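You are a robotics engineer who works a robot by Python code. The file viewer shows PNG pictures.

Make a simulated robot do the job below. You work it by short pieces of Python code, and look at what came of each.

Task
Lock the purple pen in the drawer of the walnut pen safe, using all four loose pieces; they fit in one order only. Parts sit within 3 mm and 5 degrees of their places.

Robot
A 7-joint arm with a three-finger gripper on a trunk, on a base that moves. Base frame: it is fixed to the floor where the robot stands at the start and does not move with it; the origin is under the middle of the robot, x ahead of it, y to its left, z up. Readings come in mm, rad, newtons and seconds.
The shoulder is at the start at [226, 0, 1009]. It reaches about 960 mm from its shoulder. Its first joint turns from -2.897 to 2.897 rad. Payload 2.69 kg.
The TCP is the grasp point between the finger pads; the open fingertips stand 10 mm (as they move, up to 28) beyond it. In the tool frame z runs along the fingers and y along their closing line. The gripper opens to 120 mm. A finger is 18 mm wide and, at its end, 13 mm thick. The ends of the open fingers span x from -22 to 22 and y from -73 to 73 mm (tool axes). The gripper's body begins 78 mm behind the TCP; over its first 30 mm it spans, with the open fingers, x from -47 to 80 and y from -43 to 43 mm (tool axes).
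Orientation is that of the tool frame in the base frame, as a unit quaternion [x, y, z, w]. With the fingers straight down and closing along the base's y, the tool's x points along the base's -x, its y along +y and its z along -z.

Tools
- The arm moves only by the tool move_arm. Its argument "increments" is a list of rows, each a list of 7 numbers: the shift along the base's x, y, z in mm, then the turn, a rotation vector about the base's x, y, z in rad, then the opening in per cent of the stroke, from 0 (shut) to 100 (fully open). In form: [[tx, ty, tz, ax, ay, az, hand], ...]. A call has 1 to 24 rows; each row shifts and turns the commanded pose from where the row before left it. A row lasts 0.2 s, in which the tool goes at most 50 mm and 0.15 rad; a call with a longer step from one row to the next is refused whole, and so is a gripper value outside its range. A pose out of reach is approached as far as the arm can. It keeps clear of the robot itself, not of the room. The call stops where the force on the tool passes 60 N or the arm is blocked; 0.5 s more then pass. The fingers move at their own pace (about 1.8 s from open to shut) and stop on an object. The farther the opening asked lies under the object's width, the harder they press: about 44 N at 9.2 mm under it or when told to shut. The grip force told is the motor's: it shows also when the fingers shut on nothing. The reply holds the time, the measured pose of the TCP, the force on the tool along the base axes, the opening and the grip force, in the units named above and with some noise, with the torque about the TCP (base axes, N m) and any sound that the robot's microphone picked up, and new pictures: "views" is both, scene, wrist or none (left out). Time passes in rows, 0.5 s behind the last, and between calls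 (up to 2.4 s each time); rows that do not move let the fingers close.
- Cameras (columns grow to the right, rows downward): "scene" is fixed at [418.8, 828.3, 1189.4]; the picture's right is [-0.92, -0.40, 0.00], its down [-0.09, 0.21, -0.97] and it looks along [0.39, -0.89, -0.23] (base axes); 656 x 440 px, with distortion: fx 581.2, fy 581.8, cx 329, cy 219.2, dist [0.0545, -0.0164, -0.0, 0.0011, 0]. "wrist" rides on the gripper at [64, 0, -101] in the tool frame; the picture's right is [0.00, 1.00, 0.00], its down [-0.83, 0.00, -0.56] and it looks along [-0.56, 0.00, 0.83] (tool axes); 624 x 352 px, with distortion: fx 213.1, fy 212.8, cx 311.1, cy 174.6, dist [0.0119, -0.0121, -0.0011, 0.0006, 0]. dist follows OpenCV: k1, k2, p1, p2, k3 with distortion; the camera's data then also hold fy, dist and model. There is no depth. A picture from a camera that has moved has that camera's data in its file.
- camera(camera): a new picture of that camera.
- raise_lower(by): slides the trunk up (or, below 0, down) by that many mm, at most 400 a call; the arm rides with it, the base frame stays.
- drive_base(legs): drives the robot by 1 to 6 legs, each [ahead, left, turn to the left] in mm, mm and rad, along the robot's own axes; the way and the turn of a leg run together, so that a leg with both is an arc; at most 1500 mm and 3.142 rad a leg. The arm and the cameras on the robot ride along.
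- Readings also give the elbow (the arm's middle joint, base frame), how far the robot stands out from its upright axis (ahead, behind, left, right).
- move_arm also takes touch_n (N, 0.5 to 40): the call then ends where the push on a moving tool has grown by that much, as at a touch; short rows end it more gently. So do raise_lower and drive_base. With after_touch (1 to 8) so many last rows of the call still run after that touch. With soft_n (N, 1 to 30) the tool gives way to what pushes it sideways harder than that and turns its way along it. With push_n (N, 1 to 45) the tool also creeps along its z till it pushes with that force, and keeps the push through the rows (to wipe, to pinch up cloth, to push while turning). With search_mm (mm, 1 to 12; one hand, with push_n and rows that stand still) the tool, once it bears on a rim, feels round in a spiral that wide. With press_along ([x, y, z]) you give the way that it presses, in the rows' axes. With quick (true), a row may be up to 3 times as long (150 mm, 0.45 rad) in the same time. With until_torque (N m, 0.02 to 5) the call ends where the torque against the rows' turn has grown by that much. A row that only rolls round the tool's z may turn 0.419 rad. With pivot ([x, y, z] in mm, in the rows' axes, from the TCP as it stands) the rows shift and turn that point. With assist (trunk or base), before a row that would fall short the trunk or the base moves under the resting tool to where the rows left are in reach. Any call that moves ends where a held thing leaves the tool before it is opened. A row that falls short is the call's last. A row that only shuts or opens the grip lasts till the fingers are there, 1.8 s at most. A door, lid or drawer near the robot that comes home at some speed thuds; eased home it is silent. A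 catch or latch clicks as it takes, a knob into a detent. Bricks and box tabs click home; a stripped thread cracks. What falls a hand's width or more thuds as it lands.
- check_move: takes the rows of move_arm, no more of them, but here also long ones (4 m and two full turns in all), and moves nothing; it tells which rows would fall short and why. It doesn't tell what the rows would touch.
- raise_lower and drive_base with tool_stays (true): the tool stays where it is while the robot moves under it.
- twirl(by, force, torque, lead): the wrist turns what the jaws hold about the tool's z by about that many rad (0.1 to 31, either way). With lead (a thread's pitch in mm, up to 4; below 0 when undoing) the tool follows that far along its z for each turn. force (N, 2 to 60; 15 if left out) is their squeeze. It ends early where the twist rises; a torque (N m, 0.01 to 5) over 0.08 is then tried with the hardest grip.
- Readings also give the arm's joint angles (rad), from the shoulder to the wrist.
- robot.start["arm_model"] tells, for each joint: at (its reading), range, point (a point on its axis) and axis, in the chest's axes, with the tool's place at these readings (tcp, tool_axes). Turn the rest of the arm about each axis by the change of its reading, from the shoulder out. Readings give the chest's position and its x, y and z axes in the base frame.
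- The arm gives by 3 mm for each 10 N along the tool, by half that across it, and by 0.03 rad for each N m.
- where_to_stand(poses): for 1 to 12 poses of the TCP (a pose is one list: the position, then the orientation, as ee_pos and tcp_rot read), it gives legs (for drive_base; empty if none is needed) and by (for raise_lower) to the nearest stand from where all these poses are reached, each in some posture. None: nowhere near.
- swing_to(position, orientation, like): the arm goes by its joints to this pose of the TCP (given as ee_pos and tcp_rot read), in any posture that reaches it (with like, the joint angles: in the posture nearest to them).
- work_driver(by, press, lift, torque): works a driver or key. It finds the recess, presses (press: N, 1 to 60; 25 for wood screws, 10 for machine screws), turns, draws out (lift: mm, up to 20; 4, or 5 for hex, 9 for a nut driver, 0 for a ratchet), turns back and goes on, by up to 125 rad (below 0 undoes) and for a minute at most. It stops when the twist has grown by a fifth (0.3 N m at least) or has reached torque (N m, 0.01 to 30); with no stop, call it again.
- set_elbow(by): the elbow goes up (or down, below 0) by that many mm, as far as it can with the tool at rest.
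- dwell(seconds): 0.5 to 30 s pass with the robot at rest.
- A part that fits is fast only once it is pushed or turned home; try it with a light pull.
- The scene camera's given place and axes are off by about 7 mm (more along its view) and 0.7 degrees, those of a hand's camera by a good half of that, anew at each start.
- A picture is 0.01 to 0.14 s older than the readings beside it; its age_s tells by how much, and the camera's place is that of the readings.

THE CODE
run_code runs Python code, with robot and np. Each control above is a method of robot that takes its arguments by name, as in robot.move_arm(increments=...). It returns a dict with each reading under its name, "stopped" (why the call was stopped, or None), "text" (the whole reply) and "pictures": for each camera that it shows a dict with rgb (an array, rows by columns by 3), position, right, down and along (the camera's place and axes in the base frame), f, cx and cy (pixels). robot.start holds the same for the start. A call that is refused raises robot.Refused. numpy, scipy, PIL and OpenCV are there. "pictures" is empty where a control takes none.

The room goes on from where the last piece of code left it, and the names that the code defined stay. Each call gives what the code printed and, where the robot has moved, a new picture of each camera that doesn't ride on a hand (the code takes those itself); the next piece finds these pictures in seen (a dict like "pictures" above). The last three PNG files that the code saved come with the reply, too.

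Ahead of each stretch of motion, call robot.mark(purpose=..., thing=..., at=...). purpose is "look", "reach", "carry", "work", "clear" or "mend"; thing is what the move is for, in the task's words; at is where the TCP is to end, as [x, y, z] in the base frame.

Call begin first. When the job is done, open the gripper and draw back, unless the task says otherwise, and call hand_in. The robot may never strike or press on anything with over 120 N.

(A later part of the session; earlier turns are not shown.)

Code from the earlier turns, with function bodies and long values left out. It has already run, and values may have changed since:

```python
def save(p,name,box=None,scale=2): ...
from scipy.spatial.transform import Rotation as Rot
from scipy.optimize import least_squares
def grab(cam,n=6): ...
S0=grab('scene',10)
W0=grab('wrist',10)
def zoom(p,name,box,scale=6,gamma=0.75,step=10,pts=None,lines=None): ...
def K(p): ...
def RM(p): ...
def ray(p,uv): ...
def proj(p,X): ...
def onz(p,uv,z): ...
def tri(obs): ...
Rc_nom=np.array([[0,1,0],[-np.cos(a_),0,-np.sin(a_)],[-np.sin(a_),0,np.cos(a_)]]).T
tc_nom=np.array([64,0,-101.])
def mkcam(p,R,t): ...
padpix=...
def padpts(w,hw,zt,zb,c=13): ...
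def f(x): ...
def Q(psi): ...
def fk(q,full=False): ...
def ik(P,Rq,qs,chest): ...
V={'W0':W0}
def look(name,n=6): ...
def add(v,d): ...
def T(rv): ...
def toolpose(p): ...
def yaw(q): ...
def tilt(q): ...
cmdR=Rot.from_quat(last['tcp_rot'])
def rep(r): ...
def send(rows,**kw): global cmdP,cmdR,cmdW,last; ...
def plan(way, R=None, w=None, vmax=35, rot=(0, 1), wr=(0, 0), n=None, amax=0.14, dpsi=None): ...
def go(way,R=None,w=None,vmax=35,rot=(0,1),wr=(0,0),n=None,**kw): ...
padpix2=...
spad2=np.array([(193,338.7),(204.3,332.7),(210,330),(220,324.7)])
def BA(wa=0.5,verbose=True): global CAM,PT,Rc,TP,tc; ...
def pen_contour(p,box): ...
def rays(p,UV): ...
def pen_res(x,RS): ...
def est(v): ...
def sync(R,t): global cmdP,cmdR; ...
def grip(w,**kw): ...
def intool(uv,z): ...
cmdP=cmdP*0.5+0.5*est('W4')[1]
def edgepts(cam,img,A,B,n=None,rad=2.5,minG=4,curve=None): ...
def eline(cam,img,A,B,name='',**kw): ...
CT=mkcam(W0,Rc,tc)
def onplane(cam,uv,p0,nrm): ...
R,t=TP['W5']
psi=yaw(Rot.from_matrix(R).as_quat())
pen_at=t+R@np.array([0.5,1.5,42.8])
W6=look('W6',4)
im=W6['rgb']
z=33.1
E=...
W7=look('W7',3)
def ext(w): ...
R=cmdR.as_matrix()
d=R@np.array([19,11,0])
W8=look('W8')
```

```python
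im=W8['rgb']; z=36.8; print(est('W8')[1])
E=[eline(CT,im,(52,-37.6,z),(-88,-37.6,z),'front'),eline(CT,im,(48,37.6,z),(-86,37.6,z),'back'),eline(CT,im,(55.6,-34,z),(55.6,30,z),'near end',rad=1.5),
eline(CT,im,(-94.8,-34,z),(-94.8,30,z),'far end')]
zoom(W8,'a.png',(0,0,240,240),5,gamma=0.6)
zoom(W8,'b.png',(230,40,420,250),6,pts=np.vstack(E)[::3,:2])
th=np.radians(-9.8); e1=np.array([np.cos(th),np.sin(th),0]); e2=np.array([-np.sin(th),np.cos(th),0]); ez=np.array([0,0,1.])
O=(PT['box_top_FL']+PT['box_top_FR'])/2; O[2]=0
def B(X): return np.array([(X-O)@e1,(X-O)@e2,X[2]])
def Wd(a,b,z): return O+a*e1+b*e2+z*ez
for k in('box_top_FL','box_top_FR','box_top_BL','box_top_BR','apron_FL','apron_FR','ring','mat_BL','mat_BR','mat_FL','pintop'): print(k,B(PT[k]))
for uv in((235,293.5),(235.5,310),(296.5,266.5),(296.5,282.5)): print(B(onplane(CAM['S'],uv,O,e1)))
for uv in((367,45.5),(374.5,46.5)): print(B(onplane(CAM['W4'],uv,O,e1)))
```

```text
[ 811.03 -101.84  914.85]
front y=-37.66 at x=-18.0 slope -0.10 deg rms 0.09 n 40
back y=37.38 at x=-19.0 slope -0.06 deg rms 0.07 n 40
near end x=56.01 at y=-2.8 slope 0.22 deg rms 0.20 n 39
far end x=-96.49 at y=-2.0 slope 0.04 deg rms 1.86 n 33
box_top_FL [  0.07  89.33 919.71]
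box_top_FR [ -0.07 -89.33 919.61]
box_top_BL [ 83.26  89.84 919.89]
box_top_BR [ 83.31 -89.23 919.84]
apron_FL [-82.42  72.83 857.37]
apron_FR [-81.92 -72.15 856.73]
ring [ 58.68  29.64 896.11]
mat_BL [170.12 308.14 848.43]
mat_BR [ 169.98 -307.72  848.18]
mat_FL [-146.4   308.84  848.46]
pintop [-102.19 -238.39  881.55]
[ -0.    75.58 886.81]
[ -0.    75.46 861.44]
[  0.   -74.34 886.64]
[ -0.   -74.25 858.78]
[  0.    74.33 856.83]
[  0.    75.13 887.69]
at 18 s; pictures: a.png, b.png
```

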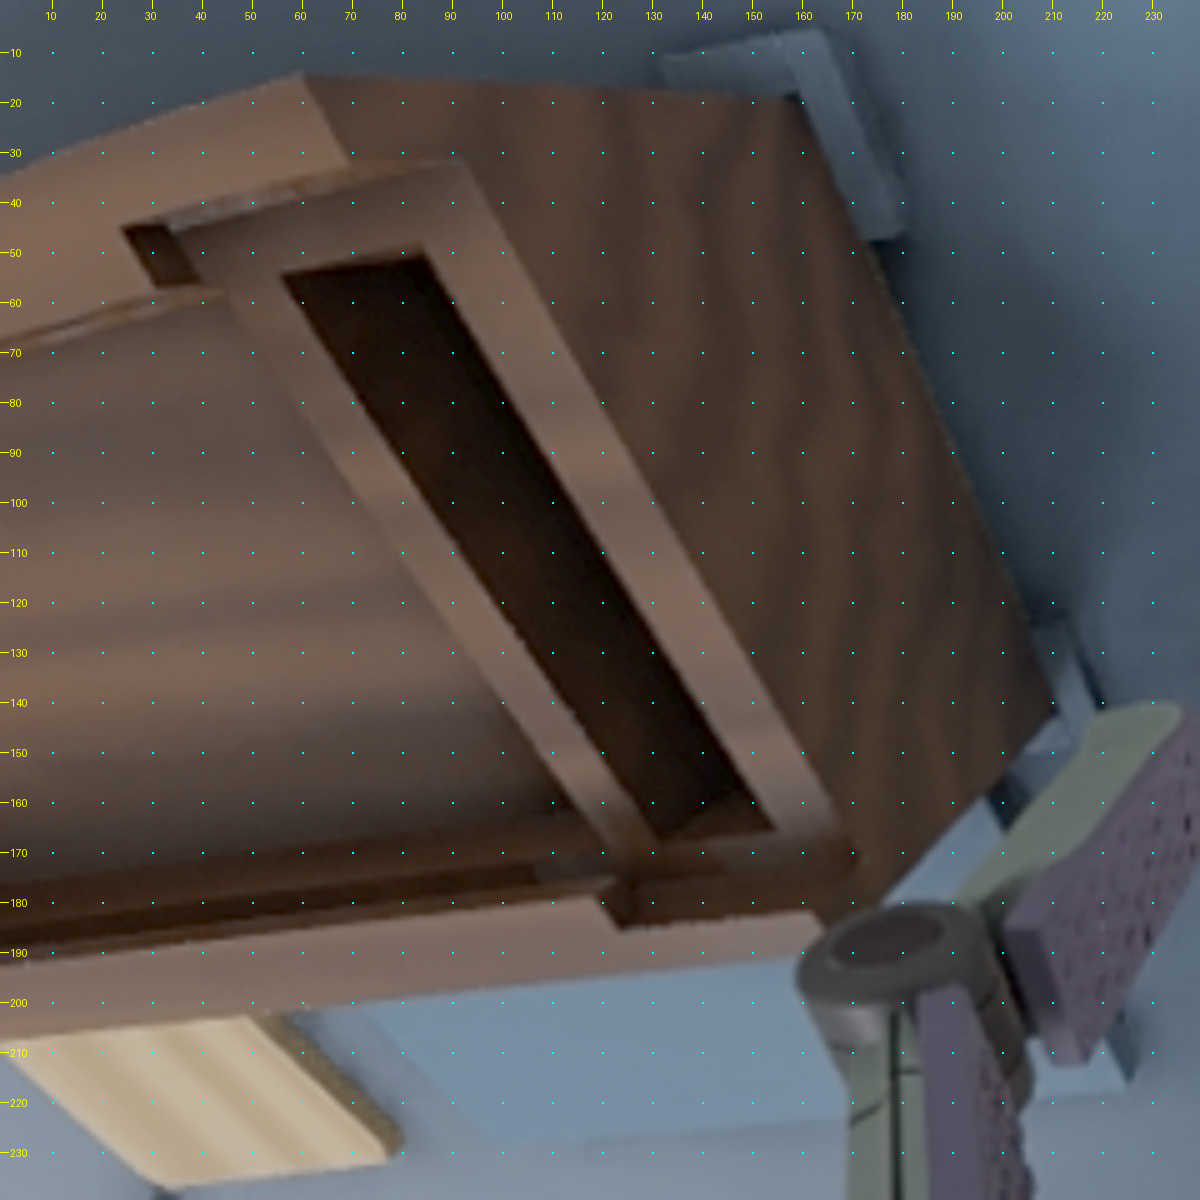

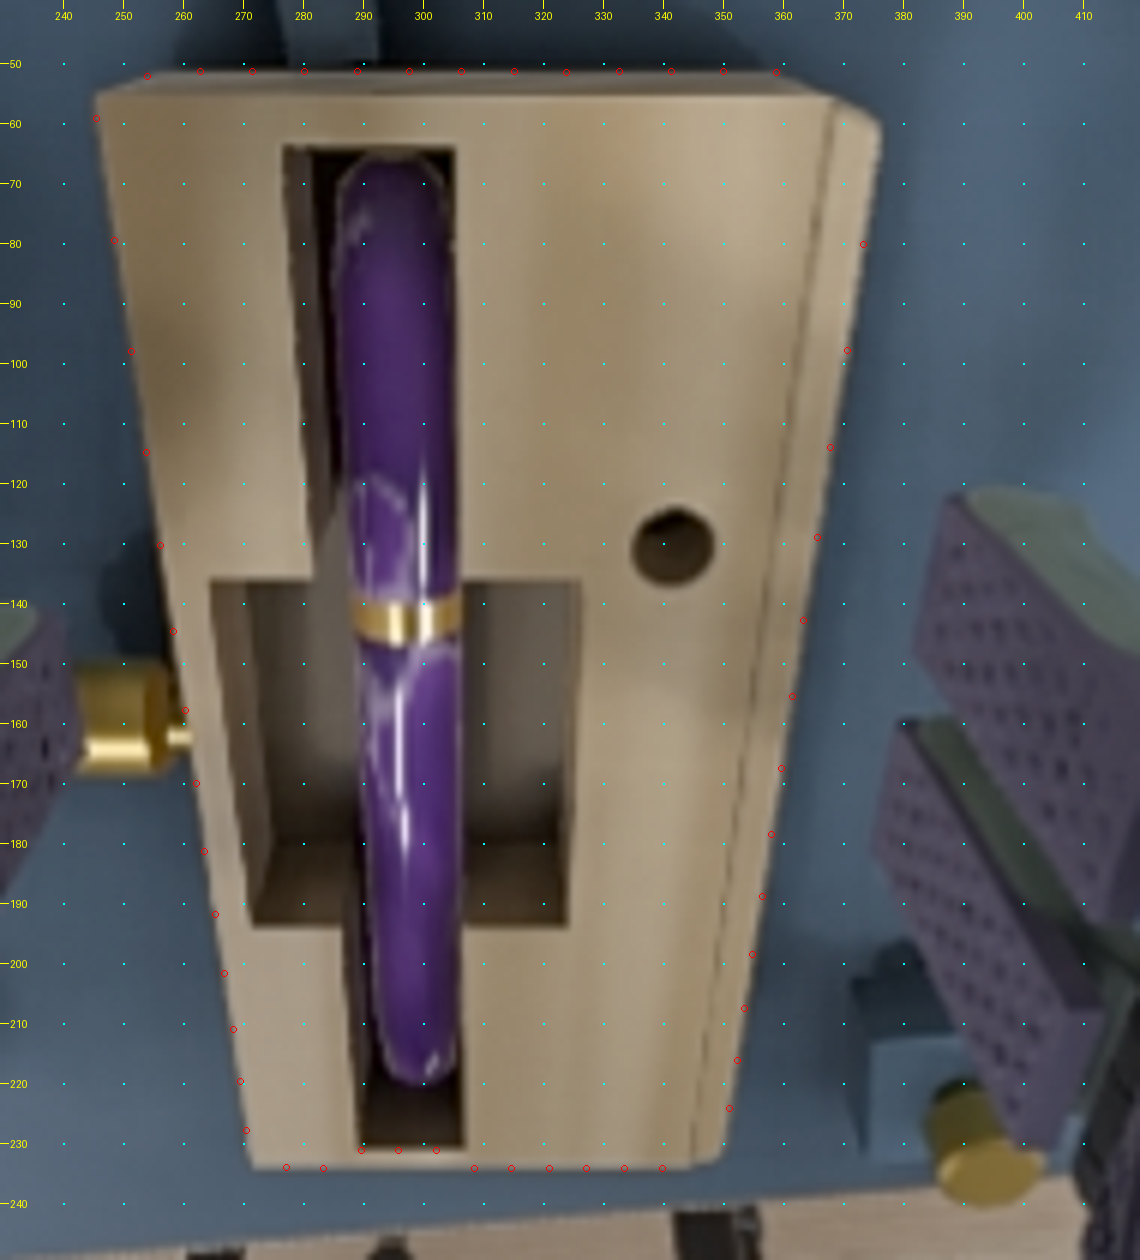

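```python
PAR=dict(ox=O[0],oy=O[1],th=-9.8,hl=89.4,D=83.3,zt=919.8,wt=7.,lip=12.,ls=-69.,zl=908.,s0=-82.,s1=-68.,sw=11.5,dv=-62.,le=82.,bay=75.3,zb=887.,za=857.,ap=-82.,aw=72.5,zm=848.5,rx=58.7,ry=29.6,zr=896.,rr=11.,
 mf=-146.4,mb=170.,mw=308.,dx=0,dy=0,dth=-17.9,dl=74.6,dd=75.,dz=878.2,hu=29.6,hv=58.8,hr=4.6,rl=25.8,rf=4.8,rb=49.,cl=70.3,cf=17.2,cb=34.4)
cd=(PT['drw_top_near_knob']+PT['drw_top_far_knob'])/2; PAR['dx'],PAR['dy']=cd[:2]
for v in V:
    if v not in TP: TP[v]=est(v)
    CAM[v]=mkcam(V[v],TP[v][0]@Rc,TP[v][1]+TP[v][0]@tc)
for nm,ob in dict(slotBo=[('W8',(84,49)),('W4',(533.5,140.5))],slotFo=[('W8',(155,165.3)),('W5',(176.5,122.3))],slotFi=[('W8',(131,167.7)),('W5',(151.7,125.2))],lipin=[('W8',(118.3,178.2)),('W5',(140.5,132.3)),('W4',(468.3,172.3))],lipout=[('W8',(123.4,185.7)),('W5',(145,140.7)),('W4',(463.5,175))]).items():
    X,e=tri([(CAM[v],uv) for v,uv in ob]); print(nm,B(X),e)
for uv in ((92,31.3),(171.5,171),(69,31.7),(60,14.3)): print(B(onplane(CAM['W8'],uv,Wd(0,-89.3,0),e2)))
print(B(onplane(CAM['S'],(265.3,244.3),Wd(0,-89.3,0),e2)),B(onplane(CAM['W5'],(192.3,128),Wd(0,-89.3,0),e2)))
for uv in ((84,49),(55.5,54.3),(131,167.7),(155,165.3),(120,166),(45,58)): print(B(onz(CAM['W8'],uv,909)))
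```

```text
slotBo [ 72.6  -82.46 907.49] [0.24 0.24]
slotFo [  9.01 -77.46 902.56] [0.53 0.53]
slotFi [  8.95 -60.31 901.67] [0.57 0.57]
lipin [ 11.06 -67.03 919.28] [0.92 0.97 0.34]
lipout [  6.17 -67.01 919.62] [0.95 0.96 0.15]
[ 78.14 -89.3  905.8 ]
[  5.26 -89.3  906.25]
[ 78.21 -89.3  917.  ]
[ 84.22 -89.3  916.72]
[ 77.7 -89.3 908.2] [  6.56 -89.3  909.04]
[ 72.26 -83.98 909.  ]
[ 72.64 -69.06 909.  ]
[ 12.11 -68.69 909.  ]
[ 11.77 -83.92 909.  ]
[ 14.08 -62.82 909.  ]
[ 72.21 -62.75 909.  ]
at 18 s; pictures: none, as the robot has not moved
```

```python
PAR.update(ls=-67.3,wt=6.,lip=11.3,zl=908.5,s0=-83.,s1=-68.,sw=11.3,dv=-62.,le=83.)
def frame(x,y,deg,z=0): return Rot.from_euler('z',deg,degrees=True).as_matrix(),np.array([x,y,z])
def circ(c,r,n=12): 
    a=np.linspace(0,2*np.pi,n+1); P=np.array(c)+r/np.cos(np.pi/n)**0.67*np.c_[np.cos(a),np.sin(a),0*a]; return [(P[i],P[i+1]) for i in range(n)]
class NS:
    def __init__(s,d): s.__dict__.update(d)
def m_box(P):
    p=NS(P);E=[]
    E+=[((0,-p.hl,p.zt),(0,p.hl,p.zt)),((p.D,-p.hl,p.zt),(p.D,p.hl,p.zt)),((0,p.hl,p.zt),(p.D,p.hl,p.zt)),((p.lip,p.le,p.zt),(p.D-p.lip,p.le,p.zt))]
    for f in (lambda a:a,lambda a:p.D-a):
        E+=[((f(p.lip),p.ls,p.zt),(f(p.lip),p.le,p.zt)),((f(p.wt),-p.hl,p.zt),(f(p.wt),p.ls,p.zt)),((f(0),-p.hl,p.zt),(f(p.wt),-p.hl,p.zt)),((f(p.wt),p.ls,p.zt),(f(p.lip),p.ls,p.zt)),((f(p.sw),p.s0,p.zl),(f(p.sw),p.s1,p.zl))]
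        for b in(-p.hl,p.hl): E.append(((f(0),b,856),(f(0),b,p.zt)))
    E+=[((p.wt,-p.hl,p.zl),(p.D-p.wt,-p.hl,p.zl))]+[((p.sw,b,p.zl),(p.D-p.sw,b,p.zl)) for b in(p.s0,p.s1,p.dv)]
    E+=[((0,b,p.za),(0,b,p.zb)) for b in(-p.bay,p.bay)]+[((0,-p.bay,p.zb),(0,p.bay,p.zb))]
    E+=[((p.ap,-p.aw,p.za),(p.ap,p.aw,p.za))]+[((p.ap,b,p.za),(-6,b,p.za)) for b in(-p.aw,p.aw)]
    E+=circ((p.rx,p.ry,p.zr),p.rr)
    C=[((0,-p.hl,848),(p.D,p.hl,p.zr)),((0,-p.hl,848),(p.wt,p.hl,p.zt)),((p.D-p.wt,-p.hl,848),(p.D,p.hl,p.zt)),((0,p.ls,848),(p.lip,p.hl,p.zt)),((p.D-p.lip,p.ls,848),(p.D,p.hl,p.zt)),((0,p.le,848),(p.D,p.hl,p.zt)),((0,-p.hl,848),(p.D,p.dv,p.zl))]
    return np.array(E,float),np.array(C,float)
def m_drw(P):   # x along the length, y from the front face to the back is -y, z=0 at top
    p=NS(P);E=[]
    E+=[((-p.dl,0,0),(p.dl,0,0)),((-p.dl+5,-p.dd,0),(p.dl-5,-p.dd,0)),((-p.rl,-p.rf,0),(p.rl,-p.rf,0)),((-p.rl,-p.rb,0),(p.rl,-p.rb,0))]
    for s in(-1,1):
        E+=[((s*p.dl,0,0),(s*p.dl,-p.dd+5,0)),((s*p.rl,-p.rf,0),(s*p.rl,-p.cf,0)),((s*p.rl,-p.cb,0),(s*p.rl,-p.rb,0)),((s*p.rl,-p.cf,0),(s*p.cl,-p.cf,0)),((s*p.rl,-p.cb,0),(s*p.cl,-p.cb,0)),((s*p.cl,-p.cf,0),(s*p.cl,-p.cb,0)),((s*p.dl,0,0),(s*p.dl,0,-p.dh)),((s*p.dl,0,-p.dh),(s*p.dl,-p.dd+5,-p.dh)),((s*22,0,-p.dh),(s*p.dl,0,-p.dh))]
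    E+=circ((p.hu,-p.hv,0),p.hr,8)
    return np.array(E,float),np.array([((-p.dl,-p.dd,-p.dh),(p.dl,0,0)),((-7,0,-21),(7,21,-7))],float)
PAR['dh']=29.
def m_hand(w,extra=[]):
    e=ext(min(w,120)); h=w/2
    C=[((-10,-h-14,e-48),(10,-h+1,e+1)),((-23,h-1,e-48),(23,h+14,e+1)),((-13,-h-21,e-66),(13,-h+1,e-45)),((-26,h-1,e-66),(26,h+21,e-45))]
    for k in np.linspace(0,1,6):
        y=(h+10)*(1-k)+28*k; z=(e-56)*(1-k)-85*k
        C+=[((-10,-y-10,z-8),(10,-y+12,z+8)),((-23,y-12,z-8),(23,y+10,z+8))]
    return np.array(C+list(extra),float)
def hidden(o,X,occ,eps=0.25):
    h=np.zeros(len(X),bool)
    for (R,t),C in occ:
        ol=R.T@(o-t);D=(X-t)@R-ol;D[np.abs(D)<1e-9]=1e-9
        for lo,hi in C:
            t1=(lo+eps-ol)/D;t2=(hi-eps-ol)/D;tn=np.minimum(t1,t2).max(1);tf=np.maximum(t1,t2).min(1)
            h|=(tn<tf)&(tn<1)&(tf>0)
    return h
def detect(cam,img,E,pose,occ,rad,wrist=True,minG=4,sep=2.5):
    R,t=pose;out=[];S=[]
    for j,(A,Bb) in enumerate(E):
        A=R@A+t;Bb=R@Bb+t
        if min((A-cam['position'])@cam['along'],(Bb-cam['position'])@cam['along'])<15: continue
        Lp=np.linalg.norm(np.diff(proj(cam,[A,Bb]),axis=0)); n=int(np.clip(Lp/3.5,1,40)); m=min(0.5,2.5/max(Lp,1e-3))
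        s=np.linspace(m,1-m,n) if n>1 else np.array([.5]); X=A+(Bb-A)*s[:,None]; U=proj(cam,X)
        c=(X-cam['position'])@RM(cam)
        ok=~hidden(cam['position'],X,occ)&(np.hypot(c[:,0],c[:,1])<1.8*c[:,2])
        if wrist: ok&=U[:,1]<np.where((U[:,0]>412)&(U[:,0]<500),265,np.where((U[:,0]>145)&(U[:,0]<420),280,296))
        sd=np.linspace(0,1,int(min(Lp,600))+2); Xd=A+(Bb-A)*sd[:,None]; Ud=proj(cam,Xd)[~hidden(cam['position'],Xd,occ)]
        S.append((j,s[ok],X[ok],U[ok],(Bb-A)/np.linalg.norm(Bb-A),Ud,np.linalg.norm(Bb-A)))
    for j,s,X,U,d,_,L in S:
        oth=[q[5] for q in S if q[0]!=j and not(L<7 and q[6]<7)]; oth=np.vstack(oth) if oth else np.zeros((0,2))
        for si,x,u in zip(s,X,U):
            if len(oth) and np.linalg.norm(oth-u,axis=1).min()<sep*0.95: continue
            e=edgepts(cam,img,None,None,rad=rad,minG=minG,curve=np.array([x,x+d*1e-3]))
            if len(e): out.append(np.r_[j,si,e[0,:4],e[0,7]])
    return np.array(out).reshape(-1,7)
_ep=edgepts
def eres(cam,E,pose,Dt):
    if not len(Dt): return np.zeros(0)
    j=Dt[:,0].astype(int);X=(E[j,0]+(E[j,1]-E[j,0])*Dt[:,1:2])@pose[0].T+pose[1]
    return ((proj(cam,X)-Dt[:,2:4])*Dt[:,4:6]).sum(1)
W0['w']=119.8
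penbox=[((-69,-8,14),(69,8,30))]
OBJ={'box':(m_box,lambda P:frame(P['ox'],P['oy'],P['th'])),'drw':(m_drw,lambda P:frame(P['dx'],P['dy'],P['dth'],P['dz']))}
VOBJ={v:['box','drw'] for v in ['S','W0','W1','W2','W4','W5','W6','W7','W8']}; HELD={v:penbox for v in('W4','W5','W6','W7')}
IMG={v:(S0 if v=='S' else V[v])['rgb'].astype(np.float32) for v in VOBJ}
XC=np.r_[tc-tc_nom,Rot.from_matrix(Rc_nom.T@Rc).as_rotvec(),CAM['S']['position']-S0['position'],Rot.from_matrix(RM(S0).T@RM(CAM['S'])).as_rotvec(),8.43,46.95,10.08,28.46]
DV={}
def joint(rad,fixed=()):
    global XC,Rc,tc,CT,DET
    views=[v for v in VOBJ if v!='S'];base={v:est(v) for v in views};DET={}
    for v in VOBJ:
        occ=[(OBJ[o][1](PAR),OBJ[o][0](PAR)[1]) for o in VOBJ[v]]
        if v!='S': occ.append((TP[v],m_hand(V[v]['w'],HELD.get(v,[]))))
        if v not in IMG: IMG[v]=V[v]['rgb'].astype(np.float32)
        for o in VOBJ[v]: DET[v,o]=detect(CAM[v],IMG[v],OBJ[o][0](PAR)[0],OBJ[o][1](PAR),occ,rad*(0.7 if v in('W0','W1','S') else 1),v!='S')
    keys=[k for k in PAR if k not in fixed];p0=np.array([PAR[k] for k in keys]);nk=len(keys);o=16
    def un(x):
        P=dict(PAR);P.update(zip(keys,x[o:o+nk]));Rc=Rc_nom@T(x[3:6]);tc=tc_nom+x[:3];C={'S':mkcam(S0,RM(S0)@T(x[9:12]),S0['position']+x[6:9])};TPn={}
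        for i,v in enumerate(views):
            d=x[o+nk+6*i:o+nk+6*i+6];R,t=base[v];R=T(d[3:])@R;t=t+d[:3];TPn[v]=(R,t);C[v]=mkcam(V[v],R@Rc,t+R@tc)
        return P,C,TPn,Rc,tc
    def f(x):
        P,C,TPn,Rc,tc=un(x);M={k:(OBJ[k][0](P)[0],OBJ[k][1](P)) for k in OBJ}
        res=[eres(C[v],*M[k],Dt)/0.5 for (v,k),Dt in DET.items()]
        res=[np.sign(r)*np.sqrt(np.log1p(r*r)) for r in res]
        c=mkcam(W0,Rc,tc);P2=padpts(34.3,x[12],x[15],x[15]-x[13])
        res+=[(proj(c,padpts(119.8,x[12],x[14],x[14]-x[13]))-padpix).ravel()/0.7,(proj(c,P2)-padpix2).ravel()/0.7,(proj(C['S'],P2[[4,5,8,9]]@TPn['W2'][0].T+TPn['W2'][1])-spad2).ravel()/0.7]
        res+=[x[:3]/2.5,x[3:6]/0.006,x[6:9]/8,x[9:12]/0.012,[(x[14]-10)/0.5],(x[o:o+nk]-p0)/5,(x[o+nk:].reshape(-1,6)/np.r_[[0.9]*3,[0.002]*3]).ravel()]
        return np.concatenate(res)
    d0=np.concatenate([np.r_[TP[v][1]-base[v][1],Rot.from_matrix(TP[v][0]@base[v][0].T).as_rotvec()] for v in views])
    r=least_squares(f,np.r_[XC,p0,d0],x_scale='jac',max_nfev=25);x=r.x
    P,C,TPn,Rc,tc=un(x);PAR.update(P);CAM.update(C);TP.update(TPn);XC=x[:o];CT=mkcam(W0,Rc,tc)
    print('cost %.0f n %d'%(r.cost,len(r.fun)),'wrist',x[:3],np.degrees(x[3:6]),'scene',x[6:9],np.degrees(x[9:12]),x[12:o])
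    return {v:np.r_[x[o+nk+6*i:o+nk+6*i+3],np.degrees(x[o+nk+6*i+3:o+nk+6*i+6])] for i,v in enumerate(views)}
# start values for the later views from the edge readings made in the hand's frame
for v,(fy,ex,zz) in {'W6':(-26.54,73.76,33.1),'W8':(-37.66,53.6,36.8),'W7':(-26.3,74.0,10.3)}.items():
    Rd,td=OBJ['drw'][1](PAR); R=TP[v][0]; TP[v]=(R,td-R@np.array([ex-75,fy,zz])); CAM[v]=mkcam(V[v],R@Rc,TP[v][1]+R@tc)
import time;t_=time.time()
for rad in(3,2,1.5): dv=joint(rad)
print(time.time()-t_)
for v in dv: print(v,dv[v],TP[v][1],{o:(len(DET[v,o]),round(float(np.median(np.abs(eres(CAM[v],OBJ[o][0](PAR)[0],OBJ[o][1](PAR),DET[v,o])))),2)) for o in VOBJ[v] if len(DET[v,o])})
print({k:round(float(v),2) for k,v in PAR.items()})
```

```text
cost 427 n 3192 wrist [ 1.24 -0.07 -0.72] [ 0.03  0.04 -0.27] scene [ 5.13 -8.17  1.57] [-0.45  0.74 -0.53] [ 8.42 46.92 10.06 27.92]
cost 308 n 3362 wrist [ 1.25 -0.09 -0.74] [ 0.02  0.04 -0.27] scene [ 5.11 -7.99  1.5 ] [-0.44  0.74 -0.52] [ 8.42 46.92 10.05 27.91]
cost 291 n 3370 wrist [ 1.25 -0.09 -0.74] [ 0.02  0.04 -0.27] scene [ 5.13 -8.    1.4 ] [-0.44  0.74 -0.51] [ 8.42 46.92 10.04 27.9 ]
19.806470155715942
W0 [-1.07  0.3  -0.23  0.02  0.01 -0.01] [ 567.71   78.78 1119.1 ] {'box': (168, 0.1), 'drw': (72, 0.1)}
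W1 [-1.57  0.17 -0.43 -0.05  0.03 -0.11] [ 779.96  160.62 1118.63] {'box': (234, 0.12), 'drw': (168, 0.1)}
W2 [ 0.02 -0.85 -0.33  0.02 -0.02  0.04] [774.31 307.5  934.6 ] {'box': (28, 0.08)}
W4 [ 0.98 -0.19  0.38  0.04  0.06 -0.14] [778.85 148.5  990.76] {'box': (338, 0.08), 'drw': (112, 0.08)}
W5 [ 0.46 -0.82 -0.42  0.11 -0.    0.04] [794.94 -82.62 929.76] {'box': (300, 0.07), 'drw': (113, 0.08)}
W6 [ 0.78  0.89 -0.13  0.12 -0.    0.05] [795.86 -84.65 911.44] {'box': (273, 0.08), 'drw': (129, 0.08)}
W7 [0.35 0.01 0.45 0.06 0.16 0.04] [796.5  -84.04 888.69] {'box': (257, 0.11), 'drw': (200, 0.12)}
W8 [-0.01  0.59  0.69 -0.04 -0.02  0.03] [ 811.02 -101.25  915.54] {'box': (287, 0.11), 'drw': (285, 0.14)}
{'ox': 841.1, 'oy': 70.47, 'th': -9.98, 'hl': 89.72, 'D': 83.74, 'zt': 919.63, 'wt': 6.08, 'lip': 11.08, 'ls': -66.3, 'zl': 908.61, 's0': -81.58, 's1': -66.31, 'sw': 11.08, 'dv': -59.78, 'le': 81.38, 'bay': 75.46, 'zb': 887.87, 'za': 857.16, 'ap': -82.64, 'aw': 72.46, 'zm': 848.5, 'rx': 58.87, 'ry': 29.62, 'zr': 895.56, 'rr': 11.15, 'mf': -146.4, 'mb': 170.0, 'mw': 308.0, 'dx': 802.46, 'dy': -58.86, 'dth': -17.75, 'dl': 75.09, 'dd': 74.8, 'dz': 878.78, 'hu': 29.95, 'hv': 58.68, 'hr': 4.86, 'rl': 26.06, 'rf': 4.73, 'rb': 48.74, 'cl': 70.71, 'cf': 17.19, 'cb': 34.26, 'dh': 28.48}
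at 18 s; pictures: none, as the robot has not moved
```

```python
Rb,O=OBJ['box'][1](PAR); e1,e2=Rb[:,0],Rb[:,1]
def locate(v,objs=('box',),held=[],guess=None,rads=(5,3,1.5,1.5),quiet=False):
    R0_,t0_=est(v); R,t=guess if guess is not None else (R0_,t0_); IMG[v]=V[v]['rgb'].astype(np.float32)
    M={o:(OBJ[o][0](PAR),OBJ[o][1](PAR)) for o in objs}
    x=np.r_[t-t0_,Rot.from_matrix(R@R0_.T).as_rotvec()]
    def cam(x):
        R=T(x[3:])@R0_;t=t0_+x[:3];return mkcam(V[v],R@Rc,t+R@tc),(R,t)
    for rad in rads:
        c,tp=cam(x); occ=[(M[o][1],M[o][0][1]) for o in objs]+[(tp,m_hand(V[v]['w'],held))]
        D={o:detect(c,IMG[v],M[o][0][0],M[o][1],occ,rad) for o in objs}
        def f(x):
            c=cam(x)[0]; r=np.concatenate([eres(c,M[o][0][0],M[o][1],D[o]) for o in objs])/(0.4 if rad<2 else 1)
            return np.r_[np.sign(r)*np.sqrt(np.log1p(r*r)),x[:3]/1.2,x[3:]/0.002]
        x=least_squares(f,x,x_scale='jac').x
    CAM[v],TP[v]=cam(x); R,t=TP[v]
    for o in objs: DET[v,o]=D[o]
    r=np.concatenate([eres(CAM[v],M[o][0][0],M[o][1],D[o]) for o in objs])
    if not quiet: print(v,'tcp',t,'box frame',B(t),'yaw %.2f'%yaw(Rot.from_matrix(R).as_quat()),'tilt(box)',np.degrees((Rb.T@R)[:2,2]),'d',x[:3],'n',len(r),'med %.2f'%np.median(abs(r)),'in %.2f'%np.mean(abs(r)<.5))
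    return R,t
def wire(cam,E,pose,occ=[]):
    L=[]
    for A,Bb in E:
        X=(A+(Bb-A)*np.linspace(0,1,25)[:,None])@pose[0].T+pose[1]; c=(X-cam['position'])@RM(cam)
        ok=~hidden(cam['position'],X,occ)&(np.hypot(c[:,0],c[:,1])<1.8*c[:,2]); U=proj(cam,X)
        L+=[U[i:i+2] for i in range(24) if ok[i] and ok[i+1]]
    return L
def fitobj(cam,img,model,pose,occ=[],rads=(4,2,1.5),prior=(3,3,3,.03,.03,.03),wrist=True):
    E,C=model; x=np.zeros(6); img=img.astype(np.float32)
    ps=lambda x:(T(x[3:])@pose[0],pose[1]+x[:3])
    for rad in rads:
        D=detect(cam,img,E,ps(x),occ+[(ps(x),C)],rad,wrist)
        def f(x):
            r=eres(cam,E,ps(x),D)/(0.4 if rad<2 else 1); return np.r_[np.sign(r)*np.sqrt(np.log1p(r*r)),x/np.array(prior)]
        x=least_squares(f,x,x_scale='jac').x
    r=eres(cam,E,ps(x),D); print('fit d',x[:3],np.degrees(x[3:]),'n',len(r),'med %.2f'%np.median(abs(r)),'in %.2f'%np.mean(abs(r)<.5)); return ps(x)
I3=(np.eye(3),np.zeros(3))
def comp(a,b): return a[0]@b[0],a[0]@b[1]+a[1]
def inv(a): return a[0].T,-a[0].T@a[1]
Dp=OBJ['drw'][1](PAR); g=Dp[1]+Dp[0]@np.array([20.5,-37.4,9.0]); print(g)
sync(*TP['W8'])
go([g],Q(PAR['dth']-180),vmax=14)
grip(66)
W9=look('W9',4); locate('W9',('box',),held=[((-96,-60,8),(56,38,40))])
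Dh=fitobj(CT,W9['rgb'],m_drw(PAR),comp(inv(TP['W9']),Dp),[(I3,m_hand(75))]); print(Dh[1],np.round(Dh[0],4).tolist())
zoom(W9,'a.png',(0,0,624,352),2.5,step=50,lines=wire(CT,m_drw(PAR)[0],Dh,[(Dh,m_drw(PAR)[1])])+wire(CAM['W9'],m_box(PAR)[0],(Rb,O),[((Rb,O),m_box(PAR)[1])]))
```

```text
[ 810.59 -100.73  887.78]
t 19.0 pos [810.0, -99.4, 888.0] cmd [ 810.59 -100.73  887.78] yaw -197.95 tilt [-0.32  0.17] F [-0.2, 0.3, 0.0] M [0.0, 0.0, 0.04] w 90.2 ff 0.1 stop None
joint angles: [1.52, 1.791, -1.386, 2.065, -1.283, 1.63, 0.885] | joints allow a turn about the tool's z of: [1.396, -3.84] | chest position: [339.8, 80.9, 1009.6]
t 20.2 pos [809.9, -99.8, 888.0] cmd [ 810.59 -100.73  887.78] yaw -197.95 tilt [-0.32  0.17] F [-1.1, -0.7, 0.8] M [-0.01, 0.05, 0.07] w 75.7 ff 41.5 stop None
mean force: [-0.19, -0.59, 0.34] | joint angles: [1.52, 1.791, -1.386, 2.065, -1.285, 1.63, 0.885] | joints allow a turn about the tool's z of: [1.396, -3.84] | chest position: [339.8, 80.9, 1009.6]
W9 cam in tool [  64.67   -0.65 -102.3 ] [ 0.02  0.27 -0.26]
W9 tcp [811.5  -99.91 888.26] box frame [   0.38 -172.93  888.26] yaw -197.76 tilt(box) [-0.42  0.02] d [ 1.38 -0.07  0.03] n 235 med 0.07 in 0.98
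fit d [ 0.03 -1.42 -0.04] [-0.13 -0.03 -0.08] n 300 med 0.09 in 0.99
[-21.03 -37.76   9.58] [[1.0, -0.0016, -0.0068], [-0.0016, -1.0, -0.0016], [-0.0068, 0.0016, -1.0]]
at 20 s; pictures: scene, a.png
```

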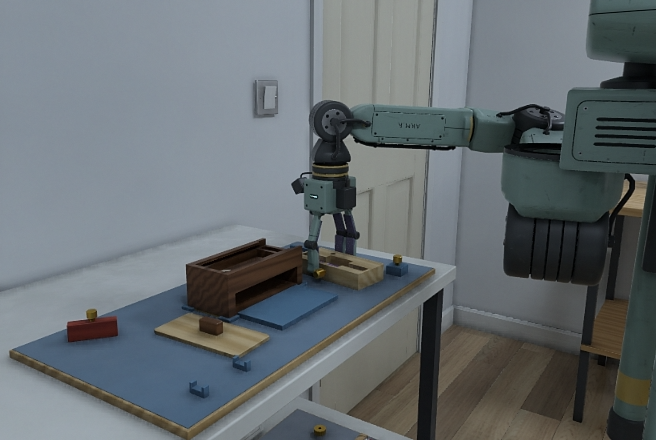

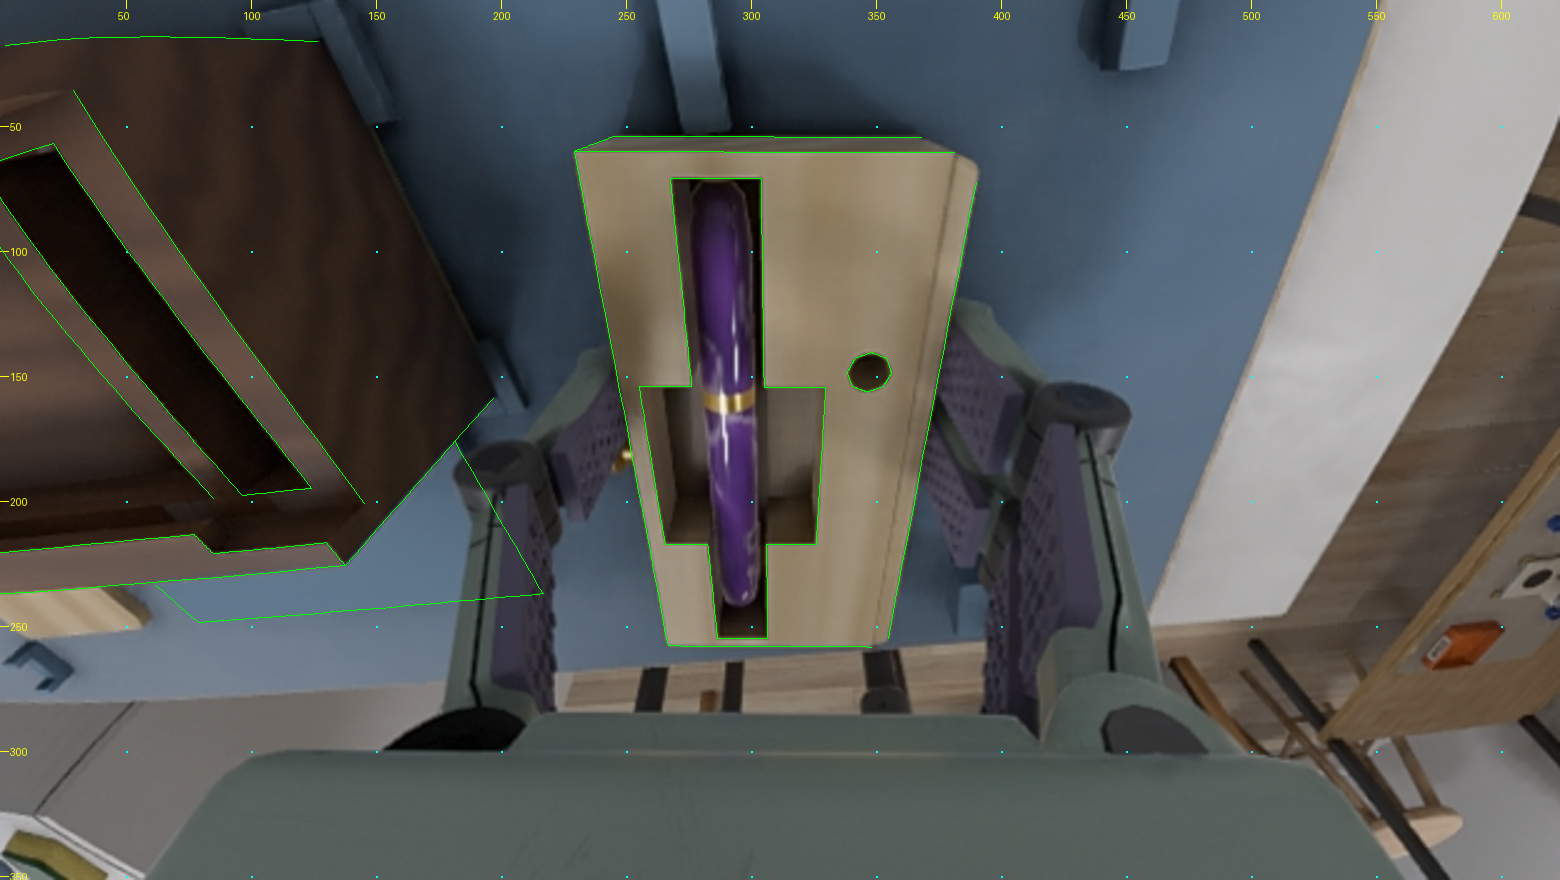

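```python
def boxpts(lo,hi,n=6):
    g=np.stack(np.meshgrid(*[np.linspace(lo[i],hi[i],n) for i in range(3)]),-1).reshape(-1,3); return g
def clearance(rows,pts,obst):
    P=cmdP.copy();R=cmdR;best={k:1e9 for k in obst}
    for r_ in rows:
        for s_ in range(4):
            P=P+np.array(r_[:3])/4;R=Rot.from_rotvec(np.array(r_[3:6])/4)*R;X=R.apply(pts)+P
            for k,((Ro,to),lo,hi) in obst.items():
                Y=(X-to)@Ro;best[k]=min(best[k],np.linalg.norm(np.maximum(np.maximum(np.array(lo)-Y,Y-np.array(hi)),0),axis=1).min())
    return {k:round(float(v),1) for k,v in best.items()}
OBST={'box':((Rb,O),(0,-90,849),(84,90,920)),'pin':((Rb,O),(-118,-254,849),(-86,-222,882))}
Dt_=(frame(0,0,PAR['th']+90)[0],Wd(-97,0,857.2+29.6)); Ht=comp(Dt_,inv(Dh)); print(Ht[1],B(Ht[1]))
sync(*TP['W9'])
rows=plan([cmdP+[-5,0,80],Ht[1]+[0,0,72]-6*e1,Ht[1]+[0,0,10]],Rot.from_matrix(Ht[0]),rot=(0.12,0.8),vmax=30)
print(len(rows),clearance(rows,boxpts((-75,-75,-30),(75,0,0),9)@Dh[0].T+Dh[1],OBST),clearance(rows,np.vstack([boxpts((-22,37,-22),(22,51,25)),boxpts((-25,40,-37),(25,55,-22)),boxpts((-12,-55,-37),(12,-37,25))]),OBST))
```

```text
[786.45 101.44 896.17] [-59.19  21.03 896.17]
19 {'box': 5.9, 'pin': 21.3} {'box': 8.1, 'pin': 56.3}
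at 20 s; pictures: none, as the robot has not moved
```

```python
rows=plan([cmdP+[-8,0,85],Ht[1]+[0,0,76]-8*e1,Ht[1]+[0,0,10]],Rot.from_matrix(Ht[0]),rot=(0.17,0.8),vmax=30)
c1=clearance(rows,boxpts((-75,-75,-30),(75,0,0),9)@Dh[0].T+Dh[1],OBST);print(len(rows),c1)
assert c1['box']>10
robot.mark(purpose='carry',thing='drawer',at=[float(v) for v in Ht[1]])
send(rows)
W10=look('W10',5); locate('W10',('box',),held=[((-96,-60,8),(56,38,40))])
Dh=fitobj(CT,W10['rgb'],m_drw(PAR),Dh,[(I3,m_hand(75))])
def show(name,pose):
    R=Rb.T@pose[0]; print(name,'box frame',B(pose[1]),'yaw %.2f'%np.degrees(np.arctan2(R[1,0],R[0,0])),'up-axis lean',np.degrees(R[:2,2]))
show('drawer',comp(TP['W10'],Dh))
zoom(W10,'a.png',(0,0,624,352),2.5,step=50,lines=wire(CT,m_drw(PAR)[0],Dh,[(Dh,m_drw(PAR)[1])])+wire(CAM['W10'],m_box(PAR)[0],(Rb,O),[((Rb,O),m_box(PAR)[1])]))
```

```text
20 {'box': 10.9, 'pin': 22.2}
t 24.6 pos [784.1, 100.6, 905.9] cmd [786.45 101.44 906.17] yaw -100.14 tilt [0. 0.] F [0.0, -0.6, -1.8] M [0.05, -0.01, 0.0] w 75.7 ff 41.7 stop None
joint angles: [1.133, 1.812, -1.274, 2.264, -1.196, 1.639, -0.211] | joints allow a turn about the tool's z of: [1.745, -2.793] | chest position: [340.0, 80.8, 1009.6]
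W10 cam in tool [  65.15   -1.49 -101.9 ] [ 0.1   0.07 -0.13]
W10 tcp [783.78 102.18 905.97] box frame [-61.95  21.3  905.97] yaw -100.24 tilt(box) [-0.12 -0.05] d [ 0.01  1.12 -0.01] n 204 med 0.17 in 0.89
fit d [-0.03 -0.1   0.08] [ 0.07 -0.04  0.01] n 299 med 0.09 in 1.00
drawer box frame [-99.93   0.4  896.42] yaw 89.82 up-axis lean [ 0.1 -0.3]
at 25 s; pictures: scene, a.png
```

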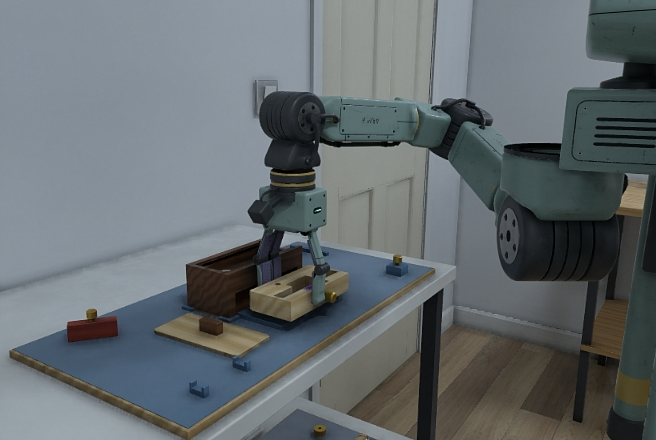

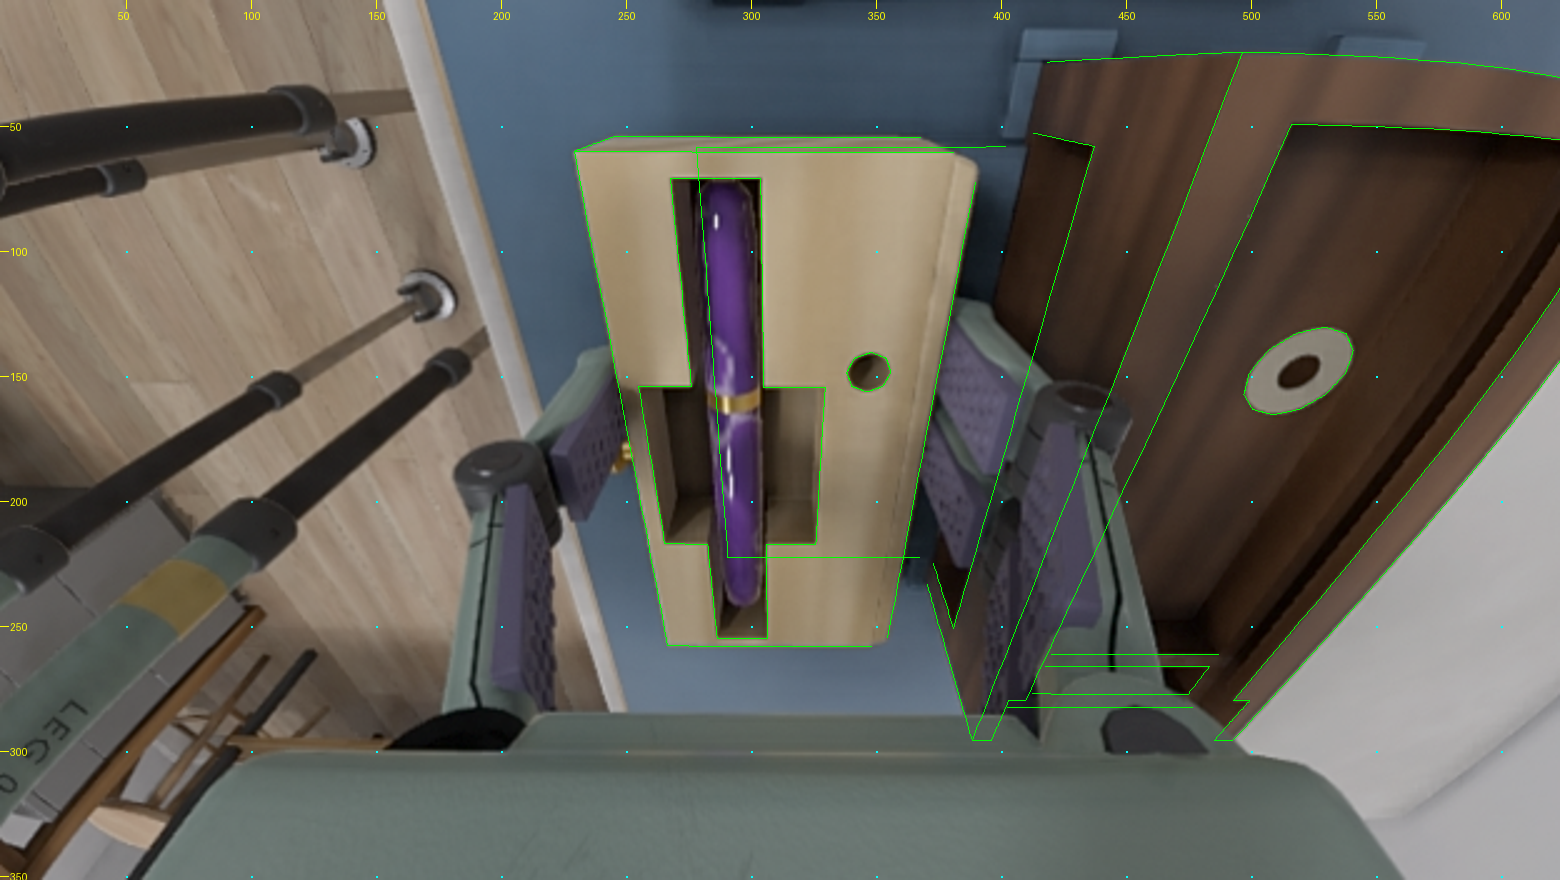

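```python
Dt_=(frame(0,0,PAR['th']+90)[0],Wd(-98,0,886.3)); Ht=comp(Dt_,inv(Dh)); sync(*TP['W10'])
d=Ht[1]-cmdP; rv=(Rot.from_matrix(Ht[0])*cmdR.inv()).as_rotvec(); print(d,np.degrees(rv))
send([[d[0],d[1],-3.5,*rv,55],[0,0,-4,0,0,0,55],[0,0,d[2]+7.5,0,0,0,55]],touch_n=5)
W11=look('W11',4); locate('W11',('box',),held=[((-96,-60,8),(56,38,40))])
Dh=fitobj(CT,W11['rgb'],m_drw(PAR),Dh,[(I3,m_hand(75))]); show('drawer',comp(TP['W11'],Dh))
print('knob',[intool(uv,10+14.7) for uv in((237,155),(269,155),(250,142.5),(250,165.5))])
```

```text
[  1.78  -0.55 -10.17] [-0.31 -0.04  0.17]
t 25.5 pos [786.3, 101.0, 895.0] cmd [785.56 101.63 895.81] yaw -99.65 tilt [ 0.12 -0.5 ] F [1.0, 0.9, -1.5] M [0.04, 0.02, -0.01] w 75.7 ff 41.6 stop None
joint angles: [1.126, 1.803, -1.3, 2.271, -1.225, 1.628, -0.215] | joints allow a turn about the tool's z of: [1.92, -2.793] | chest position: [339.9, 80.9, 1009.7]
W11 cam in tool [  64.36    0.33 -104.13] [ 0.07  0.05 -0.21]
W11 tcp [785.93 102.01 895.66] box frame [-59.8   21.5  895.66] yaw -99.72 tilt(box) [ 0.15 -0.51] d [-0.52  0.87 -0.11] n 192 med 0.18 in 0.81
fit d [ 0.01 -0.   -0.01] [-0.01 -0.04 -0.  ] n 298 med 0.09 in 0.99
drawer box frame [-97.55   0.19 886.11] yaw 90.34 up-axis lean [-0.18  0.19]
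knob [array([ -4.  , -49.91,  24.7 ]), array([ -3.86, -28.38,  24.7 ]), array([  5.27, -39.73,  24.7 ]), array([-12.23, -42.46,  24.7 ])]
at 25 s; pictures: scene
```

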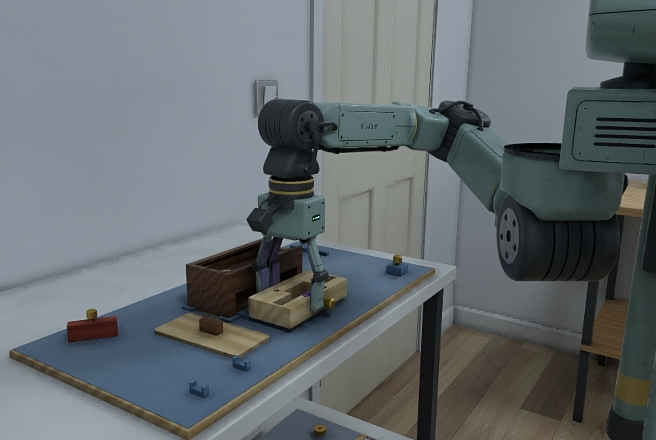

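```python
sync(*TP['W11'])
send([[0,-0.15,-0.8,0,0,np.radians(-0.25),55]])
robot.mark(purpose='clear',thing='drawer',at=[786,102,920])
grip(82)
pre=Wd(-141,0,891.5)
robot.mark(purpose='reach',thing='drawer knob',at=[float(v) for v in pre])
rows=[[0,0,s_,0,0,0,82/1.2] for s_ in(5,12)]
rows+=[list(-a*e1-b*e2+c*ez)+[0,0,0,w_] for a,b,c,w_ in((4,1,11,82/1.2),(12,3,3,0),(16,4.5,0,0),(18,5,0,0),(16,4.5,0,0),(10,2.5,-1,0),(5.2,0.9,-2,0))]
send(rows)
W12=look('W12',5); locate('W12',('box',))
Dw=comp(TP['W11'],Dh); Dw=fitobj(CAM['W12'],W12['rgb'],m_drw(PAR),Dw,[(TP['W12'],m_hand(W12['w']))]); show('drawer',Dw)
zoom(W12,'a.png',(0,0,624,352),2.5,step=50,lines=wire(CAM['W12'],m_drw(PAR)[0],Dw,[(Dw,m_drw(PAR)[1])])+wire(CAM['W12'],m_box(PAR)[0],(Rb,O),[((Rb,O),m_box(PAR)[1])]))
```

```text
t 25.8 pos [786.2, 101.0, 895.0] cmd [785.93 101.86 894.86] yaw -99.98 tilt [ 0.28 -0.51] F [0.6, 0.1, -0.2] M [-0.14, 0.01, 0.11] w 75.7 ff 41.8 stop None
joint angles: [1.126, 1.803, -1.3, 2.271, -1.225, 1.627, -0.211] | joints allow a turn about the tool's z of: [1.92, -2.793] | chest position: [339.9, 80.9, 1009.7]
t 26.4 pos [785.2, 99.7, 895.3] cmd [785.93 101.86 894.86] yaw -100.14 tilt [ 0.12 -0.5 ] F [-0.1, 0.1, -0.1] M [0.01, -0.02, 0.0] w 82.1 ff 0.2 stop None
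mean force: [-0.09, 0.23, 0.19] | joint angles: [1.126, 1.803, -1.304, 2.271, -1.227, 1.625, -0.208] | joints allow a turn about the tool's z of: [1.92, -2.793] | chest position: [339.8, 80.9, 1009.7]
t 28.5 pos [702.1, 91.8, 922.7] cmd [702.25  94.86 922.86] yaw -100.14 tilt [ 0.12 -0.5 ] F [-0.6, -0.7, 0.0] M [-0.02, -0.02, -0.03] w 0.0 ff 25.1 stop None
joint angles: [1.276, 1.817, -1.1, 2.473, -1.052, 1.658, -0.115] | joints allow a turn about the tool's z of: [0.873, -2.967] | chest position: [339.8, 80.9, 1009.6]
W12 cam in tool [  64.38   -0.23 -102.23] [ 0.3   0.17 -0.38]
W12 tcp [702.39  93.43 923.19] box frame [-140.58   -1.43  923.19] yaw -100.02 tilt(box) [ 0.11 -0.32] d [0.21 1.36 0.37] n 249 med 0.12 in 0.93
fit d [ 0.25  0.09 -0.25] [ 0.27  0.22 -0.34] n 271 med 0.09 in 0.99
drawer box frame [-97.32   0.33 885.86] yaw 90.00 up-axis lean [ 0.09 -0.04]
at 29 s; pictures: scene, a.png
```

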